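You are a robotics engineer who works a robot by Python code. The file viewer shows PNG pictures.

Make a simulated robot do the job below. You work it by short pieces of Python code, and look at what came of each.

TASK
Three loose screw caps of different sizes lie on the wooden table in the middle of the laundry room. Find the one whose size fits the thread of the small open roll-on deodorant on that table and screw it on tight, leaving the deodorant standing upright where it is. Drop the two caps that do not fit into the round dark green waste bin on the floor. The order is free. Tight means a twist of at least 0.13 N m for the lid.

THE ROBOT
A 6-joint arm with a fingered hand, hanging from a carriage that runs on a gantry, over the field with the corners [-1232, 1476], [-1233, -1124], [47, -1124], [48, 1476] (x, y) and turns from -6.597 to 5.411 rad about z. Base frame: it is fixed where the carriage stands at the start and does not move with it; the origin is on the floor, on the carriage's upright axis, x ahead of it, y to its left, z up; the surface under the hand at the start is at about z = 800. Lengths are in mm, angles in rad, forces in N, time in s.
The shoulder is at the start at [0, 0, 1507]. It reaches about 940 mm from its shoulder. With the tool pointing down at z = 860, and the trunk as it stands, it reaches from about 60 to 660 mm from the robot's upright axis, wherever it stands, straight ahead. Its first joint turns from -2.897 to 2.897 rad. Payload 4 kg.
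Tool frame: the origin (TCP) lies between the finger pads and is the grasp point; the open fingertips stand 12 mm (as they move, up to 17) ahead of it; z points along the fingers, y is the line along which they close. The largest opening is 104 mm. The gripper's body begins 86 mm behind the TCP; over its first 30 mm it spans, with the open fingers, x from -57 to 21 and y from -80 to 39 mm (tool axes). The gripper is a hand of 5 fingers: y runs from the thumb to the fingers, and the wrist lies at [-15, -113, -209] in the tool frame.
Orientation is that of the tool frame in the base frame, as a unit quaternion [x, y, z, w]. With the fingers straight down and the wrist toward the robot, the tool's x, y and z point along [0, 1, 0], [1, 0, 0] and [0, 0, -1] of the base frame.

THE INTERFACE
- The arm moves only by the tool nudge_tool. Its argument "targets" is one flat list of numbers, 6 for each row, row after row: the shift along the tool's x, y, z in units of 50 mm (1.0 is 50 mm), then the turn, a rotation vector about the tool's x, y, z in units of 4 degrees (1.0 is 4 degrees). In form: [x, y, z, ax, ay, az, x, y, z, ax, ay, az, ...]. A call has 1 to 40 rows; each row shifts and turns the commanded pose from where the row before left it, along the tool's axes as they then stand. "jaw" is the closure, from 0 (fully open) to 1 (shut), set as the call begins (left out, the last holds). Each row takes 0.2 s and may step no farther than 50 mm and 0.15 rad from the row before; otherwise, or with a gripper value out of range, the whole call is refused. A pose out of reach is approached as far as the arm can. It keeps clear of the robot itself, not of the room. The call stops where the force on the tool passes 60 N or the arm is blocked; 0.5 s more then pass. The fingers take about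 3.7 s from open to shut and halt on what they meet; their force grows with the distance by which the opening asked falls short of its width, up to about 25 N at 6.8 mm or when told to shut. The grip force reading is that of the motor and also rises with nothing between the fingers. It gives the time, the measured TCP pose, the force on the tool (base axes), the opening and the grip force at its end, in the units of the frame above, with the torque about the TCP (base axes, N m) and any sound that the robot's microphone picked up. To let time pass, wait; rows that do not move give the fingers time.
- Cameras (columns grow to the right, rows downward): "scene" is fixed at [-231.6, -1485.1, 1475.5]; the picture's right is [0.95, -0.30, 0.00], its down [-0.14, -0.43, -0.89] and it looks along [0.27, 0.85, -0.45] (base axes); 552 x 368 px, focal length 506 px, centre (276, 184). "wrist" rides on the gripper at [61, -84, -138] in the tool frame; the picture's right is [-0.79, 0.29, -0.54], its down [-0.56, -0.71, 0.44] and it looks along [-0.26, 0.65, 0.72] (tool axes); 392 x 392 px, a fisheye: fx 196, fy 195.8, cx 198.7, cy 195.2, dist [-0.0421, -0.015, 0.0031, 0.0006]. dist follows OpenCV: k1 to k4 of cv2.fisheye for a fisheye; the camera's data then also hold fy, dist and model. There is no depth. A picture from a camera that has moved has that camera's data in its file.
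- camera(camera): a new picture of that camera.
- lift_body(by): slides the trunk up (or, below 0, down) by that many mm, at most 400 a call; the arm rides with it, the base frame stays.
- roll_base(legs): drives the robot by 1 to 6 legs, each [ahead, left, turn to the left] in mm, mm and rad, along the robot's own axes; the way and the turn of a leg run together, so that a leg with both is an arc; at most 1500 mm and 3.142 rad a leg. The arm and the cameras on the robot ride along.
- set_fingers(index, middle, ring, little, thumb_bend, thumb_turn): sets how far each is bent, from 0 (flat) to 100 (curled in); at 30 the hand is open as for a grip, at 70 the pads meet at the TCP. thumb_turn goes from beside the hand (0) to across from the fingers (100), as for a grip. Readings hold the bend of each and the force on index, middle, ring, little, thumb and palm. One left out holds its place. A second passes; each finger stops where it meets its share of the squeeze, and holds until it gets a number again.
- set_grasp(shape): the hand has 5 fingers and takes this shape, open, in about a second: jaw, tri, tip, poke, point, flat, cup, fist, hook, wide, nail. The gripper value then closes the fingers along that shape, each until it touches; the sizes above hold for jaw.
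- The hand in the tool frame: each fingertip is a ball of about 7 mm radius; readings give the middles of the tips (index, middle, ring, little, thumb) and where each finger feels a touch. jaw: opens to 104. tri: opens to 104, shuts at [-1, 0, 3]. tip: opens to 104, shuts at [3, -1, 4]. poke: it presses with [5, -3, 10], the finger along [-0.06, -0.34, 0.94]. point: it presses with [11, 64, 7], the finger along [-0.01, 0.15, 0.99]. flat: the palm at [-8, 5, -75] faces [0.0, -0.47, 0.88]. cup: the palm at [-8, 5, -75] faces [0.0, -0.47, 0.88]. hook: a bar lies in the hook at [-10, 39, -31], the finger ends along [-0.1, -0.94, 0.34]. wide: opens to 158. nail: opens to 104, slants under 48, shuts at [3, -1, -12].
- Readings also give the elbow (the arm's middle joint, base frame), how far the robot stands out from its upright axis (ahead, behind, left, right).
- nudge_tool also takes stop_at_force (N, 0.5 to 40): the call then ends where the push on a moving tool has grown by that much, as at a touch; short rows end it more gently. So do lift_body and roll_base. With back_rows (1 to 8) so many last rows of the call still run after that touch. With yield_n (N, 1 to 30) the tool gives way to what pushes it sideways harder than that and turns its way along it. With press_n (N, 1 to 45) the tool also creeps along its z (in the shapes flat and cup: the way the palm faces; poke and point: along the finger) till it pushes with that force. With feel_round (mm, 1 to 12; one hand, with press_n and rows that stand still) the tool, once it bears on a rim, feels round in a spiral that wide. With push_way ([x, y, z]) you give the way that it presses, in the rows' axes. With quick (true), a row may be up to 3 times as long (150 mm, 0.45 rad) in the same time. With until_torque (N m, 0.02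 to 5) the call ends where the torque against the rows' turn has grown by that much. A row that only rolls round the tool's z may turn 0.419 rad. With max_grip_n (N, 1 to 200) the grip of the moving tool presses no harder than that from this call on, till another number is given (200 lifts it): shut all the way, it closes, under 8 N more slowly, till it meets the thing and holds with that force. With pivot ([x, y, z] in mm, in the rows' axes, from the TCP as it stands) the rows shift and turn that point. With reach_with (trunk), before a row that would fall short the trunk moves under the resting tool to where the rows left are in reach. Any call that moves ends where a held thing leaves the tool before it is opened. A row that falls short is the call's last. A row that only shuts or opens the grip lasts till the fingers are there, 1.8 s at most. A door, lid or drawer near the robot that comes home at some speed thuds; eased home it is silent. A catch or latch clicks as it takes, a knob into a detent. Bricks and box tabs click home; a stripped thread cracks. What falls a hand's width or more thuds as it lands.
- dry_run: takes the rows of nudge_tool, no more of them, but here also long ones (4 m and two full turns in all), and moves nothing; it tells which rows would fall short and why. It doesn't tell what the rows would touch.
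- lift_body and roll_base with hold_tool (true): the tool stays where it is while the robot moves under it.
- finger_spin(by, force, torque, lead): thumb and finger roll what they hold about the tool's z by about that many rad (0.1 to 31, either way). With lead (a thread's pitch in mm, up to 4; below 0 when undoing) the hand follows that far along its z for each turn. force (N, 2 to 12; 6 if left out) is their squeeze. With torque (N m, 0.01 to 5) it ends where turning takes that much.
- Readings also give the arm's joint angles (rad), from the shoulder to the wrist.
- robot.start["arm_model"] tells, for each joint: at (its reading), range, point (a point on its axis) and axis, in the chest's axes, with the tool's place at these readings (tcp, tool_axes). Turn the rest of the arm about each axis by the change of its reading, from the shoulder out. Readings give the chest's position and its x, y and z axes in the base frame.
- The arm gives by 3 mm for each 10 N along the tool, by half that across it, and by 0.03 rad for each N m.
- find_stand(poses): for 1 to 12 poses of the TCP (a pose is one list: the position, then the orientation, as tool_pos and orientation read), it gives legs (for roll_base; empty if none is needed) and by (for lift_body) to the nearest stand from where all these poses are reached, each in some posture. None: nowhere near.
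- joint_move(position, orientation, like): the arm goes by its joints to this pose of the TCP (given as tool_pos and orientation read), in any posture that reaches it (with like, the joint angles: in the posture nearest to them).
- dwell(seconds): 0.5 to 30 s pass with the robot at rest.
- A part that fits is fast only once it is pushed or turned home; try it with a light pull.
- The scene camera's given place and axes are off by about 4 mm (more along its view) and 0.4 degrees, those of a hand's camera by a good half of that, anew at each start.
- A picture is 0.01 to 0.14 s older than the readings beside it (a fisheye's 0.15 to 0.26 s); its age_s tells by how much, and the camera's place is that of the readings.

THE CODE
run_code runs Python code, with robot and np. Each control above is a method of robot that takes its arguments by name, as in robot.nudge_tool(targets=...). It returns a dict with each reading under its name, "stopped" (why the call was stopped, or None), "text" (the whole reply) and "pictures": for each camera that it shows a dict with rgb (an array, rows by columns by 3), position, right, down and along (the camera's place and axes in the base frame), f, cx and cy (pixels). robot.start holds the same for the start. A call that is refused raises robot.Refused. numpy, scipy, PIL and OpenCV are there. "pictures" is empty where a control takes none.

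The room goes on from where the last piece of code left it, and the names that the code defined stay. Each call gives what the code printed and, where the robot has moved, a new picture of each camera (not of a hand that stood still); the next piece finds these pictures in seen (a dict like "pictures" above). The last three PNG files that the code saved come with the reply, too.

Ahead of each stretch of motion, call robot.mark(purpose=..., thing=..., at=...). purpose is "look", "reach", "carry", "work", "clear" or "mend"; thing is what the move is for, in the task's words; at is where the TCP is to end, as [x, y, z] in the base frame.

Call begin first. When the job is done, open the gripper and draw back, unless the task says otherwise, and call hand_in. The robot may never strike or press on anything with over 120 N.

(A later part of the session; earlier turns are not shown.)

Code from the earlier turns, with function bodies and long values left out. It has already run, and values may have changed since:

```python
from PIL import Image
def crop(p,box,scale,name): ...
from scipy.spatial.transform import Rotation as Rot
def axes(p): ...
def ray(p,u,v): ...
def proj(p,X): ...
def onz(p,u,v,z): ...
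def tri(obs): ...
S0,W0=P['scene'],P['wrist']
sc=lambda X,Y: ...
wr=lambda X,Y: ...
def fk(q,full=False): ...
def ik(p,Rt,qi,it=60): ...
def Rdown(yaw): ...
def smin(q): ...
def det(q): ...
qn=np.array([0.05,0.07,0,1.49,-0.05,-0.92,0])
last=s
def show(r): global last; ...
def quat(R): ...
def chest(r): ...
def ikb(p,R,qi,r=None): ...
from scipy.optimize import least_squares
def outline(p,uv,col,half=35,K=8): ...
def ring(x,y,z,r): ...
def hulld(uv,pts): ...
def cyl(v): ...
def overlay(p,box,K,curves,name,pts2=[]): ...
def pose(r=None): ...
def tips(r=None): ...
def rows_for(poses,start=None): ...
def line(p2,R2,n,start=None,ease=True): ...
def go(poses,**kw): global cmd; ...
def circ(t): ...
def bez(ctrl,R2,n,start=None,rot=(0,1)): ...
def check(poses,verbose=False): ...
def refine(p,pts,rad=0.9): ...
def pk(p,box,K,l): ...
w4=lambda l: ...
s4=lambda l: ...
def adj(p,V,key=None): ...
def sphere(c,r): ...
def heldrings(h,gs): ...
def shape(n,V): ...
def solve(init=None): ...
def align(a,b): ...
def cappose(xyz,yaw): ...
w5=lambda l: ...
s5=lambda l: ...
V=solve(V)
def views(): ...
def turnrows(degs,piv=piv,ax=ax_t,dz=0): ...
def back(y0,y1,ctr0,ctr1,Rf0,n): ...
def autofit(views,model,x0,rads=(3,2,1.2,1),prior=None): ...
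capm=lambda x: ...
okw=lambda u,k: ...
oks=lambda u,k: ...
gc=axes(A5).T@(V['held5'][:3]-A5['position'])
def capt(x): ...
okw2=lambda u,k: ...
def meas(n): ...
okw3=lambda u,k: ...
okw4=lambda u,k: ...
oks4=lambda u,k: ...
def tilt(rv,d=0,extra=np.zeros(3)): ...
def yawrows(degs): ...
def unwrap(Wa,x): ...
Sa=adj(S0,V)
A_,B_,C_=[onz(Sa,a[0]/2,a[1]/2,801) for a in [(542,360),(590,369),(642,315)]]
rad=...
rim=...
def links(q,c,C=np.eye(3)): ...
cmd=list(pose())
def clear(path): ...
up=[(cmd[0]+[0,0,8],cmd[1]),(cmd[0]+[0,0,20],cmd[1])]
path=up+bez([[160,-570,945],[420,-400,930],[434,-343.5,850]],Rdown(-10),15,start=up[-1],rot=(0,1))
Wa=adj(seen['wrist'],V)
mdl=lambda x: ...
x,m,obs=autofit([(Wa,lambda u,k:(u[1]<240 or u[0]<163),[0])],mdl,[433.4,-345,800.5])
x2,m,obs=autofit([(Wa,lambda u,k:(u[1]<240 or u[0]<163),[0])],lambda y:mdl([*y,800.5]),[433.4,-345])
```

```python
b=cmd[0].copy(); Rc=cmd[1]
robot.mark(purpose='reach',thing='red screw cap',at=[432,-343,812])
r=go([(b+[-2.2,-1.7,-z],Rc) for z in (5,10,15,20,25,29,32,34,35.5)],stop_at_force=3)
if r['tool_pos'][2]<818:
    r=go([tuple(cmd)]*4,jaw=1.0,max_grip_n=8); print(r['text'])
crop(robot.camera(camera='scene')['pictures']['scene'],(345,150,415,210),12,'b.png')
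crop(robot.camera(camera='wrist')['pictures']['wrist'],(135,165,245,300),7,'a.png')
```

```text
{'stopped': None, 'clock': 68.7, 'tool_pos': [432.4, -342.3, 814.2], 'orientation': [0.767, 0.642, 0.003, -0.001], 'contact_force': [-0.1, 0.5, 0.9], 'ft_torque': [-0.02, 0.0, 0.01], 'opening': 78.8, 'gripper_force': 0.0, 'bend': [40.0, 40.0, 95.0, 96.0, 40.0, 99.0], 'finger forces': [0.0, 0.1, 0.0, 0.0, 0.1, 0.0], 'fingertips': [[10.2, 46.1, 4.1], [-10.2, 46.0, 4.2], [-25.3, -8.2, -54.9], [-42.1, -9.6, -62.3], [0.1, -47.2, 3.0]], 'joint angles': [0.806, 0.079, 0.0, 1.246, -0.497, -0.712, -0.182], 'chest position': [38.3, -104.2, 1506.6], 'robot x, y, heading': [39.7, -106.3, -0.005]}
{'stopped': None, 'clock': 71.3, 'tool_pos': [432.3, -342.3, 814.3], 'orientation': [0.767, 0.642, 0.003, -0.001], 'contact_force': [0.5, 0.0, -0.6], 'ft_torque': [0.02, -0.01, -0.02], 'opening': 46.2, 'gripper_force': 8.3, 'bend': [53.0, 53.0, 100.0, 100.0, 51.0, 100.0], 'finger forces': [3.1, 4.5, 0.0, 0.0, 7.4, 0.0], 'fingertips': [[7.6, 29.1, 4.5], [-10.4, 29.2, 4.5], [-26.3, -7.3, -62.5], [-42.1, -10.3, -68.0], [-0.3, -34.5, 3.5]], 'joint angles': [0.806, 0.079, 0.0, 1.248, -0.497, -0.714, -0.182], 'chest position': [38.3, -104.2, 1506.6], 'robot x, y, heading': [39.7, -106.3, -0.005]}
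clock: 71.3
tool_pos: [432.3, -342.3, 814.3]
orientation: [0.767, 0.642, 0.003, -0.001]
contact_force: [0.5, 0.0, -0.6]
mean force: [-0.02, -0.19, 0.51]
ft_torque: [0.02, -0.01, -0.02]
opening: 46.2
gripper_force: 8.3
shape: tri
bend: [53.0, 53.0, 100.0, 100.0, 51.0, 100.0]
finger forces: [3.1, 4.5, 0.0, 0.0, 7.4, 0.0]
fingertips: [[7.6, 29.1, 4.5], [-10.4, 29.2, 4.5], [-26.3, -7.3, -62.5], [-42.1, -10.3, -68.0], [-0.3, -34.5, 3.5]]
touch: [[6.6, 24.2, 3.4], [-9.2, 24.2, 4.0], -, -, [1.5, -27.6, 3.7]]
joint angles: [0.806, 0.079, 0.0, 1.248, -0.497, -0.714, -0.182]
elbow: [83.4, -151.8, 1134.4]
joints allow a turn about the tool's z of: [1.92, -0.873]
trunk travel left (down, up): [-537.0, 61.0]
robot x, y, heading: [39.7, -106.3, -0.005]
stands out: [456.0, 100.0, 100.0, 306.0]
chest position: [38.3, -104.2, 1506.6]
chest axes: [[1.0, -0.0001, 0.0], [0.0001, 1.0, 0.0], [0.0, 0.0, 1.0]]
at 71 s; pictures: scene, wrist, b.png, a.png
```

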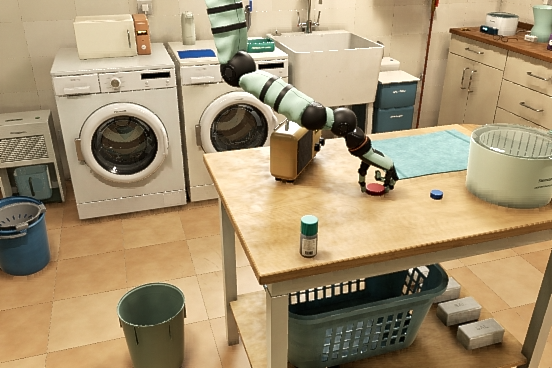

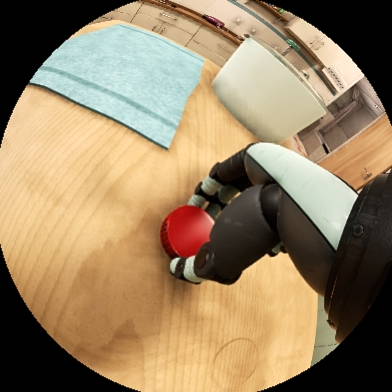

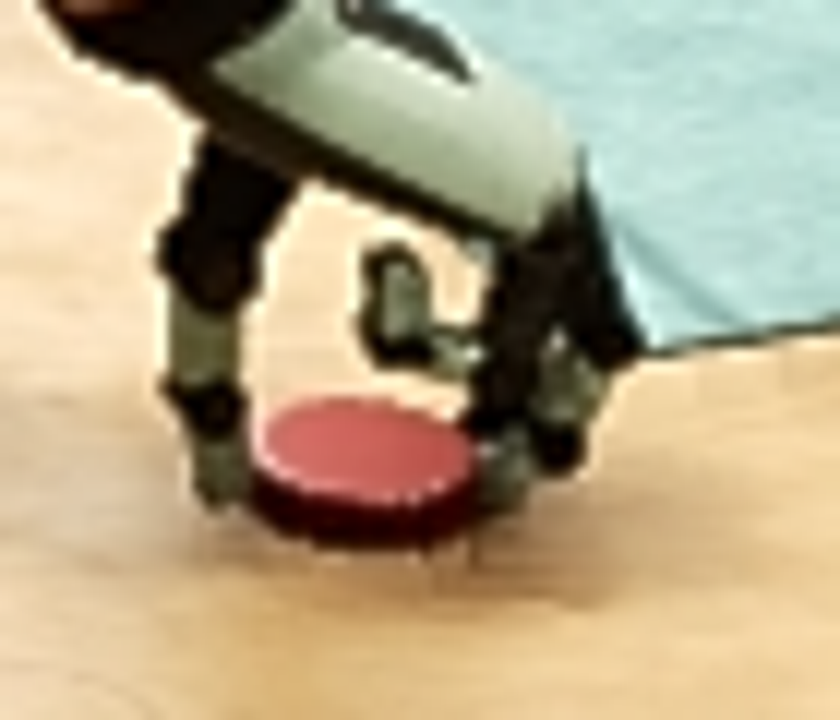

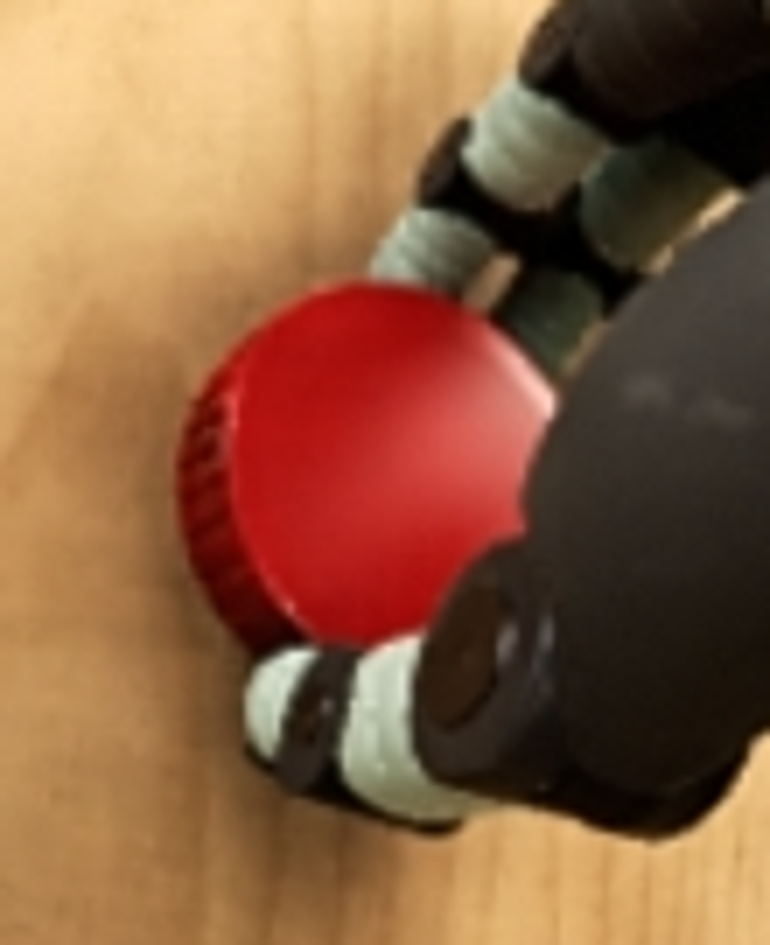

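```python
R2d=lambda a:np.array([[np.cos(a),-np.sin(a)],[np.sin(a),np.cos(a)]])
def Vm(t): return np.array([[np.sin(t),-(1-np.cos(t))],[1-np.cos(t),np.sin(t)]])/t
def arc(theta,tcp_xy=None,base_xy=None):
    c=chest(last)[0]; h=last['robot x, y, heading'][2]; p=np.array(last['tool_pos'])
    end=np.array(base_xy) if base_xy is not None else np.array(tcp_xy)-R2d(theta)@(p[:2]-c[:2])
    v=np.linalg.solve(Vm(theta),R2d(-h)@(end-c[:2])); q=np.array(last['joint angles']); dr=[];dd=[];tt=[]
    for f in np.linspace(0.001,1,15):
        cc=np.r_[c[:2]+R2d(h)@Vm(theta*f)@v*f,c[2]]; L=links(q,cc,Rot.from_rotvec([0,0,h+theta*f]).as_matrix())
        dr.append(np.linalg.norm(L[:,None]-rad[None],axis=2).min()); dd.append(np.linalg.norm(L-[138,-579,880],axis=1).min()); tt.append(np.r_[cc[:2],L[-2]])
    print(np.round(tt)[::2],'radio',np.round(dr),'deo',round(min(dd)))
    return [float(v[0]),float(v[1]),float(theta)],min(dr),min(dd)
robot.mark(purpose='carry',thing='red screw cap',at=[-230,-19,500])
r=go(line(cmd[0]+[-8,-10,82],cmd[1],5))
leg,a,b_=arc(np.radians(-75),tcp_xy=[-230,-19]); print(leg)
if a>100 and b_>150 and r['finger forces'][4]>4:
    r=robot.roll_base(legs=[leg]); show(r); print(r['text'])
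```

```text
{'stopped': None, 'clock': 72.8, 'tool_pos': [425.2, -354.2, 894.7], 'orientation': [0.767, 0.642, 0.003, -0.001], 'contact_force': [0.3, -0.1, 0.0], 'ft_torque': [-0.01, -0.05, 0.03], 'opening': 46.1, 'gripper_force': 8.2, 'bend': [53.0, 53.0, 100.0, 100.0, 51.0, 100.0], 'finger forces': [3.2, 4.4, 0.1, 0.1, 7.3, 0.0], 'fingertips': [[7.6, 29.1, 4.5], [-10.4, 29.2, 4.5], [-26.7, -5.3, -67.1], [-43.5, -7.7, -71.1], [-0.3, -34.5, 3.5]], 'joint angles': [0.885, 0.054, 0.0, 1.543, -0.738, -0.941, 0.04], 'chest position': [38.3, -104.2, 1506.6], 'robot x, y, heading': [39.7, -106.3, -0.005]}
[[  38. -104.  422. -358.  895.]
 [ -21.  -46.  309. -367.  895.]
 [ -69.   21.  196. -355.  895.]
 [-103.   97.   88. -322.  895.]
 [-122.  177.  -13. -270.  895.]
 [-126.  259. -102. -200.  895.]
 [-115.  341. -177. -115.  895.]
 [ -89.  419. -234.  -17.  895.]] radio [143. 113.  87.  83.  96. 109. 129. 160. 196. 234. 273. 311. 352. 393. 434.] deo 232
[-452.8094287138573, 361.2758575119416, -1.3089969389957472]
at 73 s; pictures: scene, wrist
```

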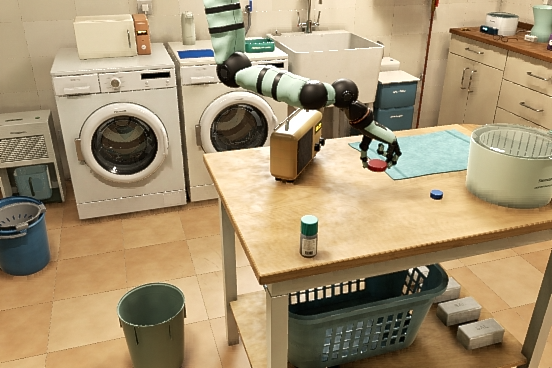

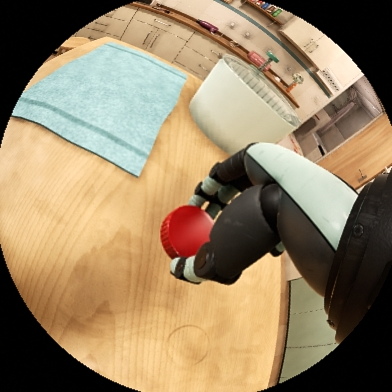

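```python
leg,a,b_=arc(np.radians(-86),tcp_xy=[-230,-19]); print(leg)
if a>90 and b_>150:
    r=robot.roll_base(legs=[leg]); show(r); print(r['text'])
```

```text
[[  38. -104.  422. -358.  895.]
 [ -14.  -47.  307. -377.  895.]
 [ -52.   20.  192. -371.  895.]
 [ -75.   93.   80. -340.  895.]
 [ -82.  170.  -23. -287.  895.]
 [ -73.  246. -112. -212.  895.]
 [ -48.  319. -183. -121.  895.]
 [  -8.  384. -234.  -16.  895.]] radio [143. 116.  93.  89. 104. 118. 135. 162. 194. 229. 266. 304. 341. 378. 415.] deo 216
[-405.415202491408, 356.75588853553387, -1.5009831567151235]
at 73 s; pictures: none, as the robot has not moved
```

```python
leg,a,b_=arc(np.radians(-80),tcp_xy=[-230,-19])
c=chest(last)[0]; f=0.2; L=links(np.array(last['joint angles']),np.r_[c[:2]+Vm(leg[2]*f)@np.array(leg[:2])*f,c[2]],Rot.from_rotvec([0,0,leg[2]*f]).as_matrix())
d=np.linalg.norm(L[:,None]-rad[None],axis=2).min(1); print('arm',d[:40].min().round(),'camera',d[40].round())
if d[:40].min()>110 and d[40]>75:
    r=robot.roll_base(legs=[leg]); show(r); print(r['text'])
```

```text
[[  38. -104.  422. -358.  895.]
 [ -18.  -46.  308. -371.  895.]
 [ -61.   21.  194. -362.  895.]
 [ -90.   96.   84. -330.  895.]
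 [-104.  174.  -17. -278.  895.]
 [-102.  254. -107. -206.  895.]
 [ -84.  332. -180. -118.  895.]
 [ -51.  405. -234.  -17.  895.]] radio [143. 114.  90.  85. 100. 113. 132. 160. 195. 232. 270. 309. 349. 387. 426.] deo 225
arm 142.0 camera 84.0
{'stopped': None, 'clock': 76.6, 'tool_pos': [-228.5, -22.3, 895.1], 'orientation': [1.0, 0.005, 0.001, -0.001], 'contact_force': [0.7, 1.0, 0.8], 'ft_torque': [-0.02, -0.02, 0.0], 'opening': 46.1, 'gripper_force': 8.1, 'bend': [53.0, 54.0, 100.0, 100.0, 51.0, 100.0], 'finger forces': [2.9, 4.9, 0.0, 0.0, 7.5, 0.0], 'fingertips': [[7.6, 29.1, 4.5], [-9.9, 27.8, 4.1], [-26.8, -4.3, -66.0], [-42.6, -7.3, -70.9], [-0.3, -34.5, 3.5]], 'joint angles': [0.88, 0.054, 0.0, 1.545, -0.733, -0.946, 0.037], 'chest position': [-53.7, 402.8, 1507.6], 'robot x, y, heading': [-53.6, 406.4, -1.385]}
clock: 76.6
tool_pos: [-228.5, -22.3, 895.1]
orientation: [1.0, 0.005, 0.001, -0.001]
contact_force: [0.7, 1.0, 0.8]
ft_torque: [-0.02, -0.02, 0.0]
opening: 46.1
gripper_force: 8.1
shape: tri
bend: [53.0, 54.0, 100.0, 100.0, 51.0, 100.0]
finger forces: [2.9, 4.9, 0.0, 0.0, 7.5, 0.0]
fingertips: [[7.6, 29.1, 4.5], [-9.9, 27.8, 4.1], [-26.8, -4.3, -66.0], [-42.6, -7.3, -70.9], [-0.3, -34.5, 3.5]]
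touch: [[6.9, 24.9, 3.8], [-8.9, 23.1, 3.5], -, -, [0.5, -29.5, 2.2]]
joint angles: [0.88, 0.054, 0.0, 1.545, -0.733, -0.946, 0.037]
elbow: [-90.8, 360.7, 1133.4]
trunk travel left (down, up): [-537.0, 61.0]
robot x, y, heading: [-53.6, 406.4, -1.385]
stands out: [448.0, 100.0, 100.0, 316.0]
chest position: [-53.7, 402.8, 1507.6]
chest axes: [[0.1841, -0.9829, 0.0001], [0.9829, 0.1841, -0.0001], [0.0001, 0.0001, 1.0]]
cut short: leg 1
at 77 s; pictures: scene, wrist
```

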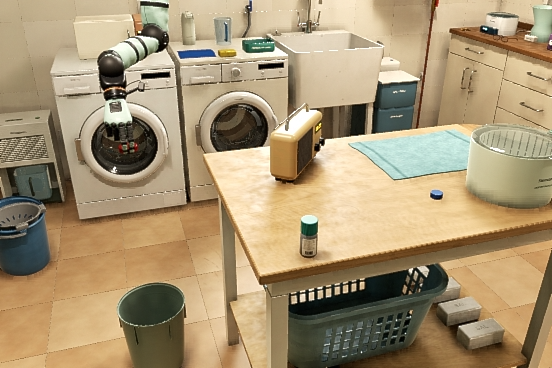

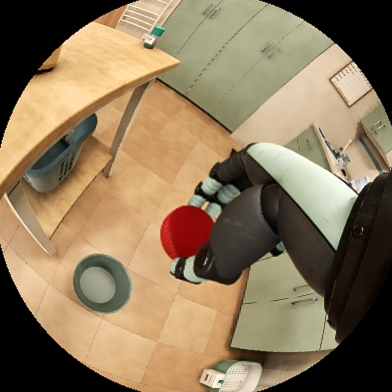

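```python
Wa=adj(seen['wrist'],V); Sa=adj(seen['scene'],V)
rw=refine(Wa,np.array([(73,280),(80,261),(98,253),(120,262),(132,285),(125,305),(107,313),(84,304)],float),1.5)
o=least_squares(lambda x:np.r_[hulld(proj(Wa,ring(*x)),rw),hulld(proj(Sa,ring(*x)),rim)],[-230,-19,300,118]); BIN=o.x; print(BIN,np.std(o.fun))
overlay(Wa,(60,240,150,330),9,[ring(*BIN),np.array([[*last['tool_pos'][:2],BIN[2]],[*last['tool_pos'][:2],5]])],'a.png')
L=links(np.array(last['joint angles']),*chest(last)); print(np.round(L[::5]),L[40])
print('to table',np.hypot(np.clip(5-L[:,0],0,None),np.clip(L[:,1]-80,0,None)).min())
```

```text
[-226.41   11.34  274.48  118.53] 1.1064225698942896
[[ -91.  358. 1134.]
 [-179.  253. 1117.]
 [-249.  169. 1104.]
 [-247.  125. 1105.]
 [-246.   91. 1105.]
 [-246.   67. 1074.]
 [-245.   49. 1049.]
 [-245.   26. 1020.]
 [-169.   62. 1034.]] [-169.36   61.87 1034.4 ]
to table 174.36025965022912
at 77 s; pictures: a.png
```

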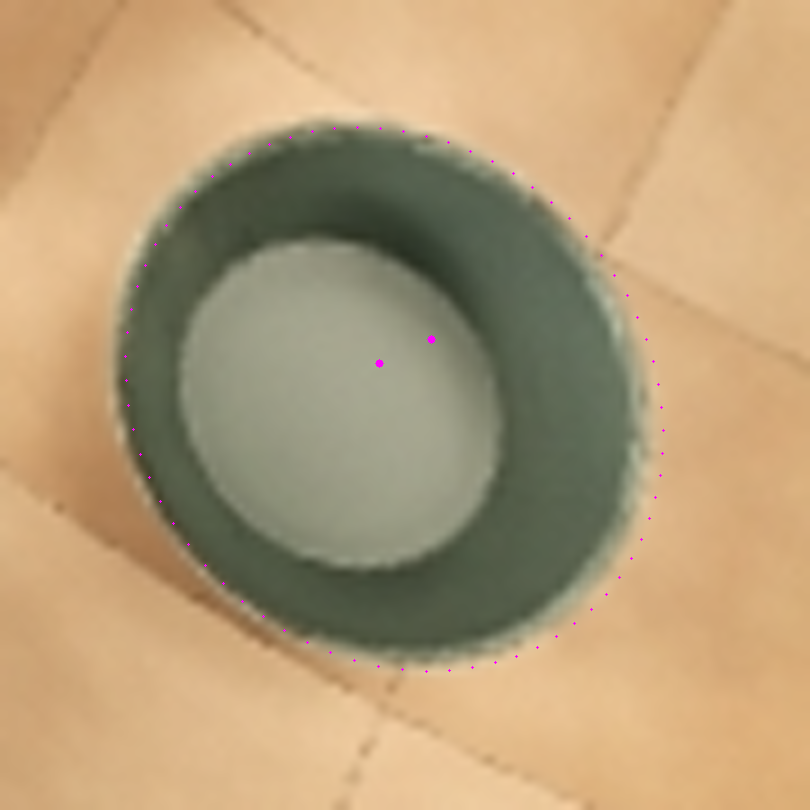

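```python
robot.mark(purpose='carry',thing='red screw cap',at=[-226,10,390])
r=robot.lift_body(by=-400); show(r)
if not r['stopped'] and r['finger forces'][4]>4:
    cmd=list(pose()); path=line([-226,10,390],cmd[1],5)
    if check(path):
        r=go(path)
        robot.mark(purpose='clear',thing='red screw cap',at=[-226,10,390])
        r=go([tuple(cmd)]*2,jaw=0.38); print(r['text'])
crop(robot.camera(camera='wrist')['pictures']['wrist'],(20,190,230,380),4,'a.png')
```

```text
{'stopped': None, 'clock': 81.7, 'tool_pos': [-228.0, -22.3, 494.8], 'orientation': [1.0, 0.005, 0.001, -0.001], 'contact_force': [-0.1, -0.9, -0.6], 'ft_torque': [-0.02, 0.0, -0.01], 'opening': 46.1, 'gripper_force': 8.2, 'bend': [53.0, 54.0, 100.0, 100.0, 51.0, 100.0], 'finger forces': [2.9, 5.0, 0.1, 0.1, 7.6, 0.0], 'fingertips': [[7.6, 29.1, 4.5], [-9.9, 27.8, 4.1], [-26.8, -4.3, -66.0], [-42.6, -7.3, -70.9], [-0.3, -34.5, 3.5]], 'joint angles': [0.88, 0.052, 0.0, 1.546, -0.735, -0.948, 0.038], 'chest position': [-53.7, 402.5, 1106.7], 'robot x, y, heading': [-53.6, 406.6, -1.385]}
ik 0.0001 0.291 [ 0.9   0.03  0.    1.23 -0.53 -0.67 -0.26] every row is in reach
fingertips at the last pose, as now bent (base frame): [[-218.0, -19.0, 386.0], [-236.0, -18.0, 385.0], [-253.0, 13.0, 455.0], [-269.0, 16.0, 460.0], [-226.0, 44.0, 387.0]]
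{'stopped': None, 'clock': 83.0, 'tool_pos': [-226.3, 9.4, 389.2], 'orientation': [1.0, 0.006, 0.001, -0.001], 'contact_force': [0.2, 0.3, -0.6], 'ft_torque': [0.0, -0.01, -0.01], 'opening': 46.1, 'gripper_force': 7.9, 'bend': [53.0, 54.0, 100.0, 100.0, 51.0, 100.0], 'finger forces': [3.0, 4.9, 0.0, 0.0, 7.5, 0.0], 'fingertips': [[7.6, 29.1, 4.5], [-9.9, 27.8, 4.1], [-26.8, -4.3, -66.0], [-42.6, -7.3, -70.9], [-0.3, -34.5, 3.5]], 'joint angles': [0.899, 0.033, 0.0, 1.222, -0.536, -0.67, -0.26], 'chest position': [-53.6, 402.5, 1107.0], 'robot x, y, heading': [-53.6, 406.6, -1.385]}
{'stopped': None, 'clock': 84.6, 'tool_pos': [-226.4, 9.3, 389.4], 'orientation': [1.0, 0.005, 0.001, -0.001], 'contact_force': [0.6, -0.3, 0.7], 'ft_torque': [0.04, -0.01, 0.01], 'opening': 65.8, 'gripper_force': 0.0, 'bend': [45.0, 45.0, 95.0, 96.0, 44.0, 99.0], 'finger forces': [0.0, 0.1, 0.0, 0.1, 0.0, 0.0], 'fingertips': [[8.8, 39.4, 4.3], [-10.3, 39.9, 4.0], [-26.3, -7.4, -55.7], [-42.4, -9.6, -62.3], [0.6, -40.4, 3.4]], 'joint angles': [0.899, 0.033, 0.0, 1.223, -0.536, -0.67, -0.26], 'chest position': [-53.7, 402.5, 1106.9], 'robot x, y, heading': [-53.6, 406.6, -1.385]}
clock: 84.6
tool_pos: [-226.4, 9.3, 389.4]
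orientation: [1.0, 0.005, 0.001, -0.001]
contact_force: [0.6, -0.3, 0.7]
mean force: [-0.06, -0.22, 0.01]
ft_torque: [0.04, -0.01, 0.01]
opening: 65.8
gripper_force: 0.0
shape: tri
bend: [45.0, 45.0, 95.0, 96.0, 44.0, 99.0]
finger forces: [0.0, 0.1, 0.0, 0.1, 0.0, 0.0]
fingertips: [[8.8, 39.4, 4.3], [-10.3, 39.9, 4.0], [-26.3, -7.4, -55.7], [-42.4, -9.6, -62.3], [0.6, -40.4, 3.4]]
joint angles: [0.899, 0.033, 0.0, 1.223, -0.536, -0.67, -0.26]
elbow: [-86.6, 366.6, 731.9]
joints allow a turn about the tool's z of: [2.094, -0.873]
trunk travel left (down, up): [-137.0, 461.0]
robot x, y, heading: [-53.6, 406.6, -1.385]
stands out: [423.0, 100.0, 100.0, 308.0]
chest position: [-53.7, 402.5, 1106.9]
chest axes: [[0.184, -0.9829, 0.0], [0.9829, 0.184, 0.0], [0.0, 0.0, 1.0]]
heard: thud
at 85 s; pictures: scene, wrist, a.png
```

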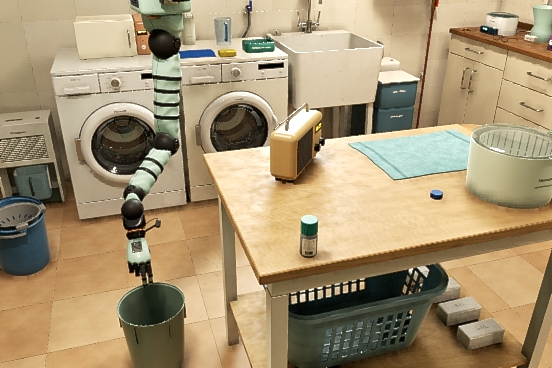

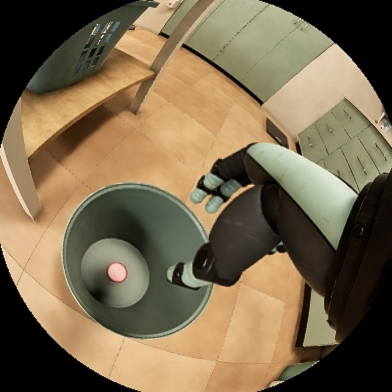

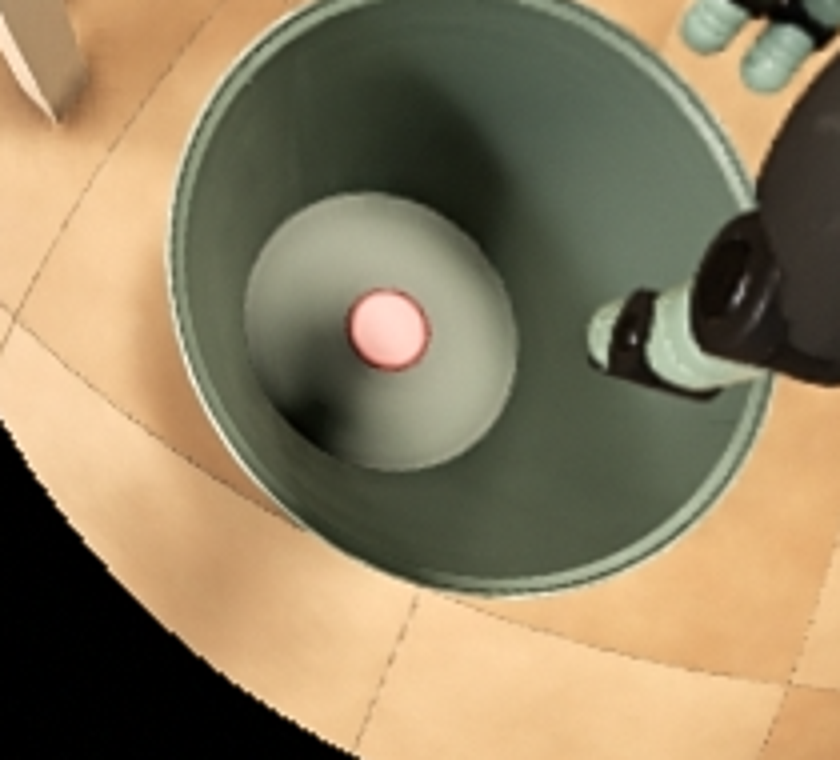

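```python
robot.mark(purpose='reach',thing='blue screw cap',at=[583,-424,813])
c=chest(last)[0]; d=cmd[0][:2]-c[:2]; d/=np.linalg.norm(d)
path=line([*(c[:2]+d*562),535],Rdown(-108),8)
if check(path):
    r=go(path,jaw=0.43)
    r=robot.lift_body(by=400); show(r)
    if not r['stopped']:
        p=np.array(r['tool_pos']); c=chest(r)[0]
        th=np.radians(-14)-np.arctan2(p[1]-c[1],p[0]-c[0])
        leg,a,b_=arc(th,tcp_xy=[581,-424]); print(leg)
        if a>100 and b_>95:
            r=robot.roll_base(legs=[leg]); show(r)
```

```text
ik 0.0 0.256 [ 0.7   0.24  0.    1.42 -0.23 -1.02  0.04] every row is in reach
fingertips at the last pose, as now bent (base frame): [[-284.0, -152.0, 531.0], [-302.0, -146.0, 531.0], [-303.0, -97.0, 591.0], [-317.0, -91.0, 596.0], [-267.0, -73.0, 532.0]]
{'stopped': None, 'clock': 86.7, 'tool_pos': [-280.7, -112.2, 535.6], 'orientation': [0.988, -0.155, 0.001, -0.001], 'contact_force': [0.0, 0.5, -0.2], 'ft_torque': [-0.02, -0.03, -0.01], 'opening': 59.5, 'gripper_force': 0.1, 'bend': [47.0, 47.0, 95.0, 96.0, 46.0, 99.0], 'finger forces': [0.0, 0.0, 0.1, 0.1, 0.0, 0.0], 'fingertips': [[8.7, 36.1, 4.1], [-10.5, 36.5, 3.5], [-26.0, -6.9, -54.9], [-41.9, -9.9, -62.6], [-0.6, -38.3, 2.9]], 'joint angles': [0.7, 0.244, 0.0, 1.424, -0.237, -1.023, 0.04], 'chest position': [-53.7, 402.5, 1106.9], 'robot x, y, heading': [-53.6, 406.6, -1.385]}
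{'stopped': None, 'clock': 92.0, 'tool_pos': [-280.3, -111.2, 935.3], 'orientation': [0.988, -0.155, 0.001, -0.001], 'contact_force': [-0.1, 0.3, 0.5], 'ft_torque': [-0.01, 0.01, 0.04], 'opening': 59.5, 'gripper_force': 0.1, 'bend': [47.0, 47.0, 95.0, 96.0, 46.0, 99.0], 'finger forces': [0.1, 0.1, 0.1, 0.0, 0.1, 0.0], 'fingertips': [[8.7, 36.1, 4.1], [-10.5, 36.5, 3.5], [-26.0, -6.9, -54.9], [-41.9, -9.9, -62.6], [-0.6, -38.3, 2.9]], 'joint angles': [0.7, 0.244, 0.0, 1.426, -0.237, -1.023, 0.04], 'chest position': [-53.5, 401.9, 1506.2], 'robot x, y, heading': [-53.6, 406.6, -1.385]}
[[ -54.  401. -279. -113.  936.]
 [-119.  309. -211. -245.  936.]
 [-160.  204. -112. -356.  936.]
 [-173.   92.   11. -439.  936.]
 [-158.  -20.  151. -489.  936.]
 [-116. -125.  299. -504.  936.]
 [ -50. -216.  445. -481.  936.]
 [  37. -288.  582. -423.  936.]] radio [400. 365. 332. 300. 273. 251. 236. 223. 207. 202. 210. 228. 224. 217. 214.] deo 106
[475.6190429287747, -634.0385349279935, 1.7426474512400612]
{'stopped': None, 'clock': 96.7, 'tool_pos': [592.3, -402.9, 936.1], 'orientation': [0.745, 0.667, 0.0, -0.001], 'contact_force': [0.9, -1.1, 0.7], 'ft_torque': [0.02, 0.01, -0.01], 'opening': 59.5, 'gripper_force': 0.0, 'bend': [47.0, 47.0, 95.0, 96.0, 46.0, 99.0], 'finger forces': [0.0, 0.1, 0.0, 0.1, 0.1, 0.0], 'fingertips': [[8.7, 36.1, 4.1], [-10.5, 36.5, 3.5], [-26.0, -6.9, -54.9], [-41.9, -9.9, -62.6], [-0.6, -38.3, 2.9]], 'joint angles': [0.7, 0.244, 0.0, 1.428, -0.237, -1.025, 0.04], 'chest position': [43.2, -283.2, 1505.6], 'robot x, y, heading': [42.0, -288.0, 0.387]}
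at 97 s; pictures: scene, wrist
```

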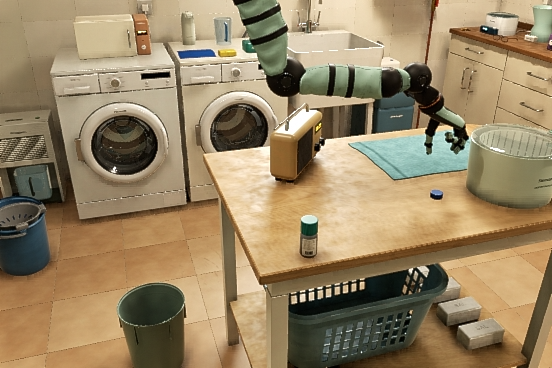

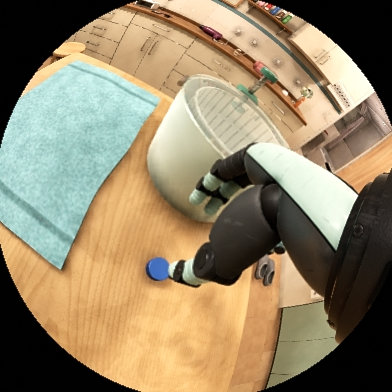

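```python
Wa=adj(seen['wrist'],V); Sa=adj(seen['scene'],V)
ol=outline(seen['wrist'],(157,268),'blue',25)
o=least_squares(lambda w:hulld(proj(Wa,cyl([w[0],w[1],800.3,14.5,16.15])),ol),[583,-425],loss='cauchy',f_scale=0.3); print(o.x,np.median(abs(o.fun)),'grip centre',Wa['position']+axes(Wa)@gc)
tb=lambda x:np.vstack([ring(x[0],x[1],801,x[2]),ring(x[0],x[1],x[4],x[3])])
uw=refine(Wa,np.array([(170,105),(155,135),(147,162),(153,185),(172,207),(192,220),(183,84),(197,74),(225,81)],float),1.5)
us=refine(Sa,np.array([(471,135),(468,160),(467,185),(480,199),(520,208),(480,127),(505,124)],float),1.2)
t=least_squares(lambda x:np.r_[hulld(proj(Wa,tb(x)),uw),hulld(proj(Sa,tb(x)),us)],[800,-445,115,120,940]); print(t.x,np.std(t.fun))
overlay(Wa,(130,60,310,300),4,[tb(t.x)],'a.png')
```

```text
[ 583.51 -425.58] 0.11136003372595837 grip centre [ 592.32 -407.45  932.95]
[ 812.16 -451.66  122.02  130.16  953.54] 0.4687041992514764
at 97 s; pictures: a.png
```

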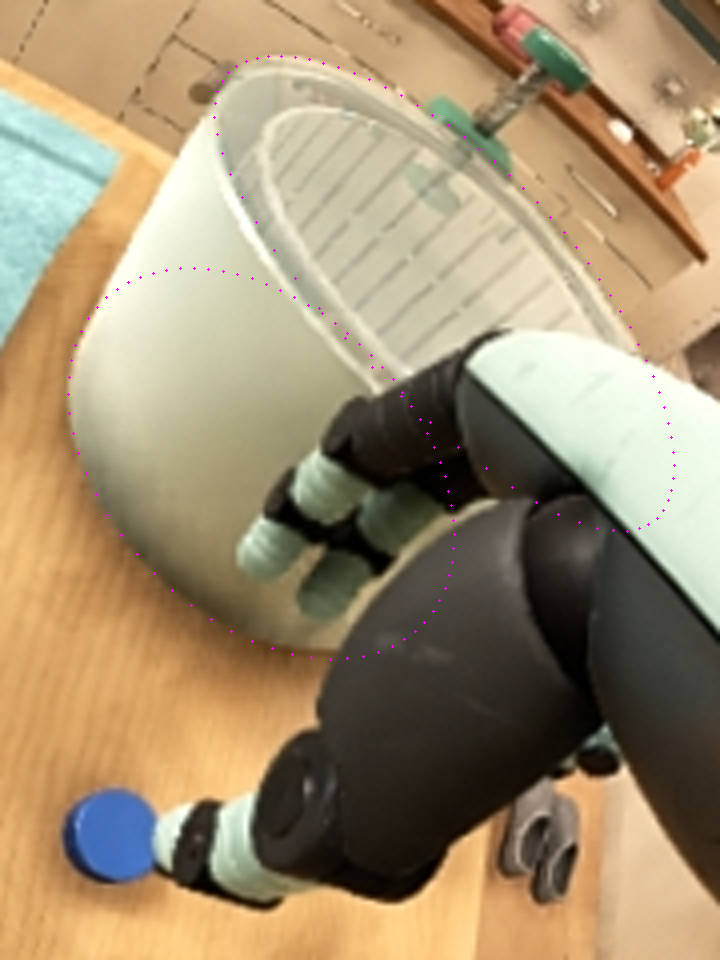

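```python
cmd=list(pose()); Rc=cmd[1]; b=cmd[0]+[-8.7,-19,0]; b[2]=813.5
path=bez([b+[0,0,75],b+[0,0,22]],Rc,7)
if check(path+[(b,Rc)]):
    robot.mark(purpose='reach',thing='blue screw cap',at=b.tolist())
    r=go(path)
    Wa=adj(robot.camera(camera='wrist')['pictures']['wrist'],V)
    x2,m,obs=autofit([(Wa,lambda u,k:(u[1]<245 or u[0]<170),[0])],lambda y:[cyl([*y,800,14.5,16.15])],[583.5,-425.5]); g_=Wa['position']+axes(Wa)@gc; print(x2,m,g_)
    dxy=x2-g_[:2]
    if np.linalg.norm(dxy)<6:
        b[:2]+=dxy
        r=go([(b+[0,0,z],Rc) for z in (17,12,8,4.5,2,0)],stop_at_force=3)
        if r['tool_pos'][2]<818:
            r=go([tuple(cmd)]*4,jaw=1.0,max_grip_n=8); print(r['touch'])
crop(robot.camera(camera='scene')['pictures']['scene'],(405,150,475,210),12,'b.png')
crop(robot.camera(camera='wrist')['pictures']['wrist'],(135,165,245,300),7,'a.png')
```

```text
ik 0.0001 0.262 [ 0.74  0.32  0.    0.93 -0.18 -0.61 -0.09] every row is in reach
fingertips at the last pose, as now bent (base frame): [[620.0, -417.0, 809.0], [619.0, -436.0, 809.0], [574.0, -447.0, 868.0], [569.0, -463.0, 875.0], [546.0, -418.0, 810.0]]
{'stopped': None, 'clock': 98.4, 'tool_pos': [584.6, -421.7, 834.4], 'orientation': [0.745, 0.667, 0.0, -0.001], 'contact_force': [-0.6, -0.5, -0.3], 'ft_torque': [-0.05, -0.02, 0.0], 'opening': 59.5, 'gripper_force': 0.0, 'bend': [47.0, 47.0, 95.0, 96.0, 46.0, 99.0], 'finger forces': [0.1, 0.0, 0.0, 0.1, 0.0, 0.1], 'fingertips': [[8.7, 36.1, 4.1], [-10.5, 36.5, 3.5], [-26.0, -6.9, -54.9], [-41.9, -9.9, -62.6], [-0.6, -38.3, 2.9]], 'joint angles': [0.737, 0.293, 0.0, 1.038, -0.188, -0.693, -0.073], 'chest position': [43.5, -283.4, 1505.6], 'robot x, y, heading': [42.3, -288.1, 0.387]}
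[ 582.89 -424.44] 0.11266754506601728 [ 584.73 -424.95  831.42]
{'stopped': None, 'clock': 100.1, 'tool_pos': [581.9, -421.3, 813.6], 'orientation': [0.745, 0.667, 0.0, -0.001], 'contact_force': [0.0, -0.1, 0.9], 'ft_torque': [0.03, 0.03, 0.01], 'opening': 59.5, 'gripper_force': 0.0, 'bend': [47.0, 47.0, 95.0, 96.0, 46.0, 99.0], 'finger forces': [0.1, 0.1, 0.1, 0.0, 0.1, 0.0], 'fingertips': [[8.7, 36.1, 4.1], [-10.5, 36.5, 3.5], [-26.0, -6.9, -54.9], [-41.9, -9.9, -62.6], [-0.6, -38.3, 2.9]], 'joint angles': [0.735, 0.316, 0.0, 0.934, -0.175, -0.613, -0.091], 'chest position': [43.5, -283.4, 1505.6], 'robot x, y, heading': [42.3, -288.1, 0.387]}
{'stopped': None, 'clock': 103.0, 'tool_pos': [581.7, -421.1, 813.5], 'orientation': [0.745, 0.667, 0.0, -0.001], 'contact_force': [-0.5, -0.1, 0.6], 'ft_torque': [0.01, -0.04, 0.0], 'opening': 23.6, 'gripper_force': 7.7, 'bend': [62.0, 61.0, 100.0, 100.0, 58.0, 100.0], 'finger forces': [2.8, 5.6, 0.1, 0.0, 8.1, 0.0], 'fingertips': [[6.9, 18.2, 4.6], [-9.7, 17.3, 5.2], [-26.7, -4.9, -64.1], [-42.8, -7.9, -70.3], [-0.3, -23.9, 3.0]], 'joint angles': [0.735, 0.316, 0.0, 0.935, -0.175, -0.613, -0.091], 'chest position': [43.5, -283.4, 1505.6], 'robot x, y, heading': [42.3, -288.1, 0.387]}
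[[4.1, 13.0, 4.1], [-7.6, 12.8, 5.4], None, None, [-1.2, -18.8, 2.4]]
at 103 s; pictures: scene, wrist, b.png, a.png
```

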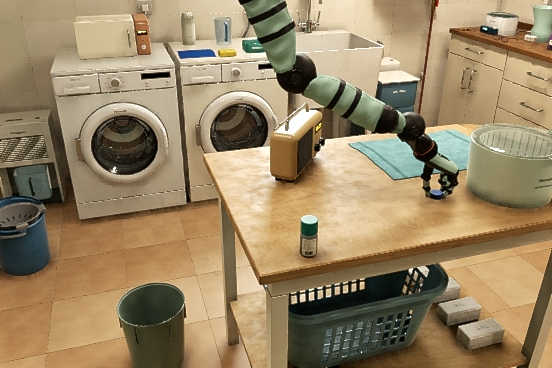

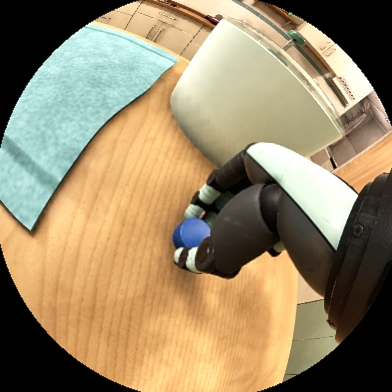

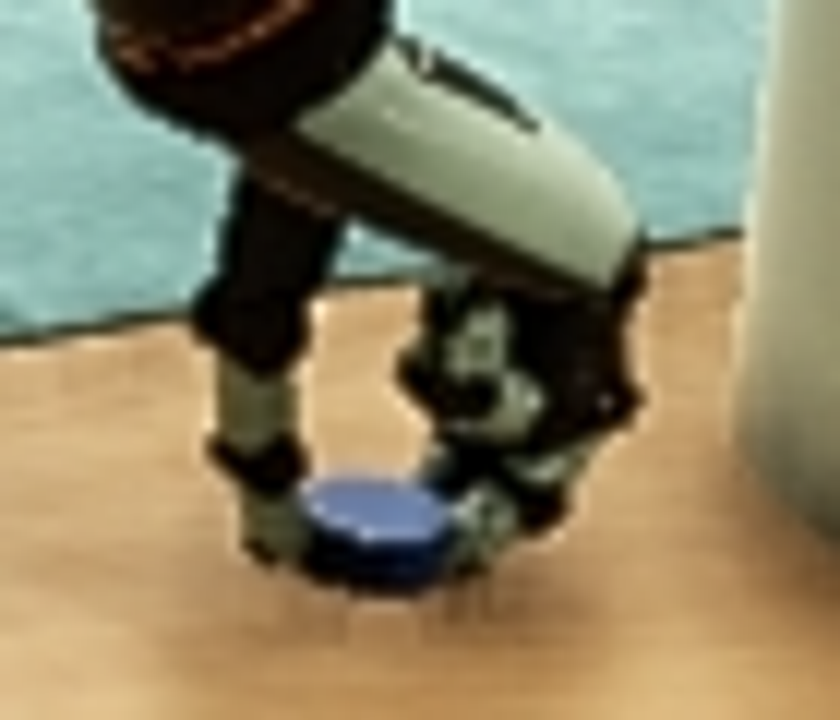

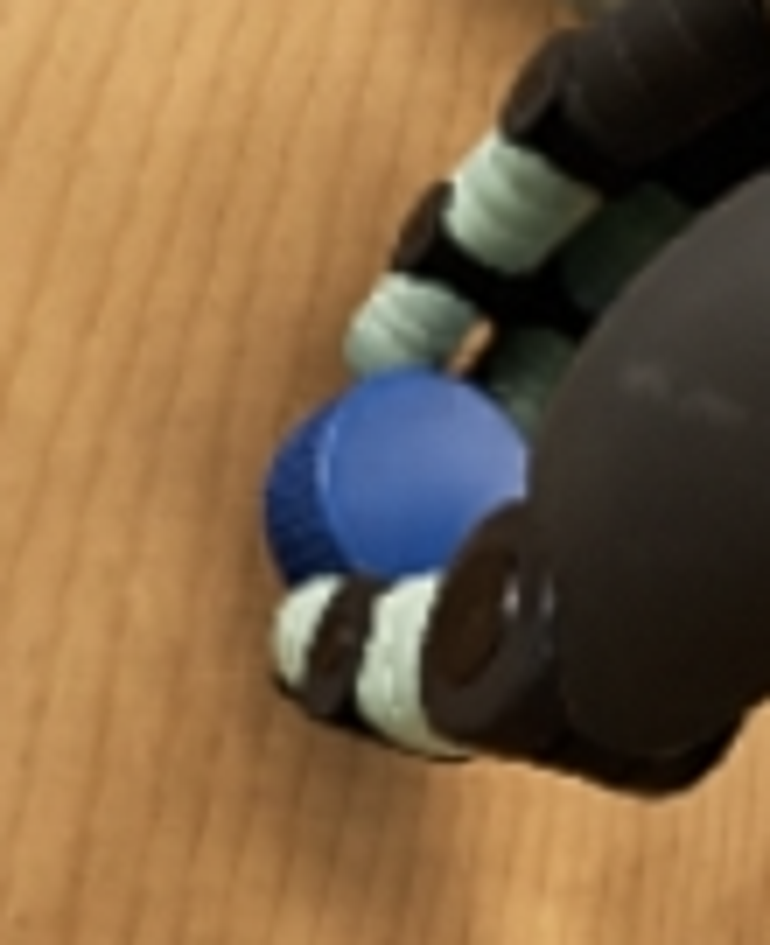

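```python
robot.mark(purpose='carry',thing='blue screw cap',at=[-226,10,400])
r=go(bez([cmd[0]+[0,0,55],cmd[0]+[-30,0,100]],cmd[1],6))
leg,a,b_=arc(np.radians(-72),tcp_xy=[-226,10]); print(leg)
if a>100 and b_>140 and r['finger forces'][4]>4:
    r=robot.roll_base(legs=[leg]); show(r)
    L=links(np.array(last['joint angles']),*chest(last)); dt=np.hypot(np.clip(5-L[:,0],0,None),np.clip(L[:,1]-80,0,None)).min(); print('to table',dt)
    if not r['stopped'] and dt>110 and r['finger forces'][4]>4:
        r=robot.lift_body(by=-400); show(r)
        cmd=list(pose()); path=line([-226,10,400],cmd[1],5)
        if not r['stopped'] and check(path): r=go(path)
```

```text
{'stopped': None, 'clock': 104.7, 'tool_pos': [551.2, -423.5, 914.9], 'orientation': [0.745, 0.667, 0.0, -0.001], 'contact_force': [-0.2, -1.0, 1.0], 'ft_torque': [0.01, 0.02, -0.02], 'opening': 25.0, 'gripper_force': 7.5, 'bend': [63.0, 61.0, 100.0, 100.0, 58.0, 100.0], 'finger forces': [3.1, 5.6, 0.0, 0.1, 8.4, 0.0], 'fingertips': [[7.5, 17.4, 2.3], [-9.7, 17.3, 5.2], [-27.1, -5.4, -66.8], [-42.3, -6.3, -70.4], [-0.3, -23.9, 3.0]], 'joint angles': [0.789, 0.157, 0.0, 1.477, -0.321, -0.986, 0.033], 'chest position': [43.5, -283.4, 1505.6], 'robot x, y, heading': [42.3, -288.1, 0.387]}
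[[  43. -283.  551. -422.  914.]
 [ -60. -198.  416. -426.  914.]
 [-145.  -97.  282. -405.  914.]
 [-211.   18.  154. -362.  914.]
 [-256.  143.   36. -296.  914.]
 [-277.  273.  -69. -210.  914.]
 [-275.  406. -156. -107.  914.]
 [-250.  536. -224.   10.  914.]] radio [206. 203. 189. 148. 120. 116. 126. 139. 169. 202. 239. 284. 333. 383. 435.] deo 211
[-513.6435466415634, 775.7872036922532, -1.2566370614359172]
{'stopped': None, 'clock': 109.6, 'tool_pos': [-225.2, 9.5, 913.3], 'orientation': [0.994, 0.108, -0.001, -0.001], 'contact_force': [-0.4, 0.0, -0.1], 'ft_torque': [0.02, -0.01, -0.01], 'opening': 25.0, 'gripper_force': 8.1, 'bend': [63.0, 61.0, 100.0, 100.0, 58.0, 100.0], 'finger forces': [3.0, 5.6, 0.1, 0.0, 8.4, 0.0], 'fingertips': [[7.5, 17.4, 2.3], [-9.7, 17.3, 5.2], [-27.1, -5.4, -66.8], [-42.3, -6.3, -70.4], [-0.3, -23.9, 3.0]], 'joint angles': [0.789, 0.159, 0.0, 1.475, -0.321, -0.986, 0.033], 'chest position': [-256.9, 536.0, 1506.9], 'robot x, y, heading': [-254.6, 536.4, -0.862]}
to table 191.79307995312578
{'stopped': None, 'clock': 114.8, 'tool_pos': [-225.5, 8.8, 514.0], 'orientation': [0.994, 0.108, -0.001, -0.001], 'contact_force': [-0.4, 0.1, 0.5], 'ft_torque': [-0.01, 0.03, 0.03], 'opening': 24.9, 'gripper_force': 8.3, 'bend': [63.0, 61.0, 100.0, 100.0, 58.0, 100.0], 'finger forces': [3.1, 6.1, 0.0, 0.1, 8.8, 0.1], 'fingertips': [[7.5, 17.4, 2.3], [-9.7, 17.3, 5.2], [-27.1, -5.4, -66.8], [-42.3, -6.3, -70.4], [1.1, -23.7, 3.2]], 'joint angles': [0.787, 0.159, 0.0, 1.477, -0.321, -0.986, 0.033], 'chest position': [-256.6, 536.8, 1105.3], 'robot x, y, heading': [-254.6, 536.7, -0.862]}
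ik 0.0001 0.283 [ 0.76  0.24  0.    1.   -0.2  -0.61 -0.11] every row is in reach
fingertips at the last pose, as now bent (base frame): [[-216.0, -4.0, 397.0], [-232.0, -9.0, 395.0], [-253.0, 10.0, 466.0], [-270.0, 8.0, 470.0], [-230.0, 35.0, 397.0]]
{'stopped': None, 'clock': 116.4, 'tool_pos': [-225.5, 12.1, 400.3], 'orientation': [0.994, 0.108, -0.001, -0.001], 'contact_force': [-0.4, 0.7, -1.0], 'ft_torque': [0.02, 0.04, 0.03], 'opening': 24.5, 'gripper_force': 7.8, 'bend': [63.0, 61.0, 100.0, 100.0, 58.0, 100.0], 'finger forces': [2.8, 6.5, 0.0, 0.0, 9.3, 0.0], 'fingertips': [[7.5, 17.4, 2.3], [-9.7, 17.3, 5.2], [-27.1, -5.4, -66.8], [-42.3, -6.3, -70.4], [-1.0, -23.6, 3.4]], 'joint angles': [0.764, 0.234, 0.0, 1.011, -0.197, -0.609, -0.105], 'chest position': [-256.5, 536.7, 1105.4], 'robot x, y, heading': [-254.6, 536.7, -0.862]}
at 116 s; pictures: scene, wrist
```

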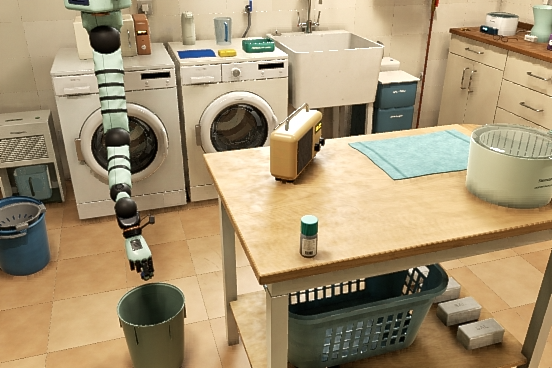

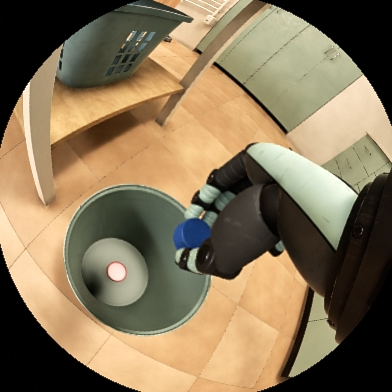

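```python
robot.mark(purpose='clear',thing='blue screw cap',at=[-226,20,520])
r=go([tuple(cmd)]+line([-226,20,520],cmd[1],7),jaw=0.0); print(r['text'])
crop(robot.camera(camera='wrist')['pictures']['wrist'],(50,205,185,340),7,'a.png')
SF=robot.camera(camera='scene')['pictures']['scene']
Image.fromarray(np.vstack([S0['rgb'][95:290,190:],SF['rgb'][95:290,190:]])).resize((1086,1170),Image.BICUBIC).save('b.png')
```

```text
{'stopped': None, 'clock': 120.6, 'tool_pos': [-226.2, 20.3, 520.8], 'orientation': [0.994, 0.108, -0.001, -0.001], 'contact_force': [-0.9, -0.2, 0.4], 'ft_torque': [0.0, 0.01, -0.02], 'opening': 98.0, 'gripper_force': 0.1, 'bend': [30.0, 30.0, 95.0, 96.0, 34.0, 98.0], 'finger forces': [0.0, 0.1, 0.0, 0.0, 0.0, 0.1], 'fingertips': [[11.3, 56.8, 2.3], [-9.1, 59.1, 4.7], [-26.0, -7.0, -56.2], [-42.6, -8.7, -62.3], [0.2, -59.0, 0.9]], 'joint angles': [0.794, 0.129, 0.0, 1.532, -0.34, -1.012, 0.049], 'chest position': [-256.6, 536.7, 1105.4], 'robot x, y, heading': [-254.6, 536.7, -0.862]}
clock: 120.6
tool_pos: [-226.2, 20.3, 520.8]
orientation: [0.994, 0.108, -0.001, -0.001]
contact_force: [-0.9, -0.2, 0.4]
ft_torque: [0.0, 0.01, -0.02]
opening: 98.0
gripper_force: 0.1
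shape: tri
bend: [30.0, 30.0, 95.0, 96.0, 34.0, 98.0]
finger forces: [0.0, 0.1, 0.0, 0.0, 0.0, 0.1]
fingertips: [[11.3, 56.8, 2.3], [-9.1, 59.1, 4.7], [-26.0, -7.0, -56.2], [-42.6, -8.7, -62.3], [0.2, -59.0, 0.9]]
joint angles: [0.794, 0.129, 0.0, 1.532, -0.34, -1.012, 0.049]
elbow: [-264.5, 452.0, 738.9]
joints allow a turn about the tool's z of: [1.396, -1.396]
trunk travel left (down, up): [-136.0, 462.0]
robot x, y, heading: [-254.6, 536.7, -0.862]
stands out: [478.0, 100.0, 100.0, 379.0]
chest position: [-256.6, 536.7, 1105.4]
chest axes: [[0.6511, -0.759, 0.0], [0.759, 0.6511, 0.0], [0.0, 0.0, 1.0]]
heard: thud
at 122 s; pictures: scene, wrist, a.png, b.png
```

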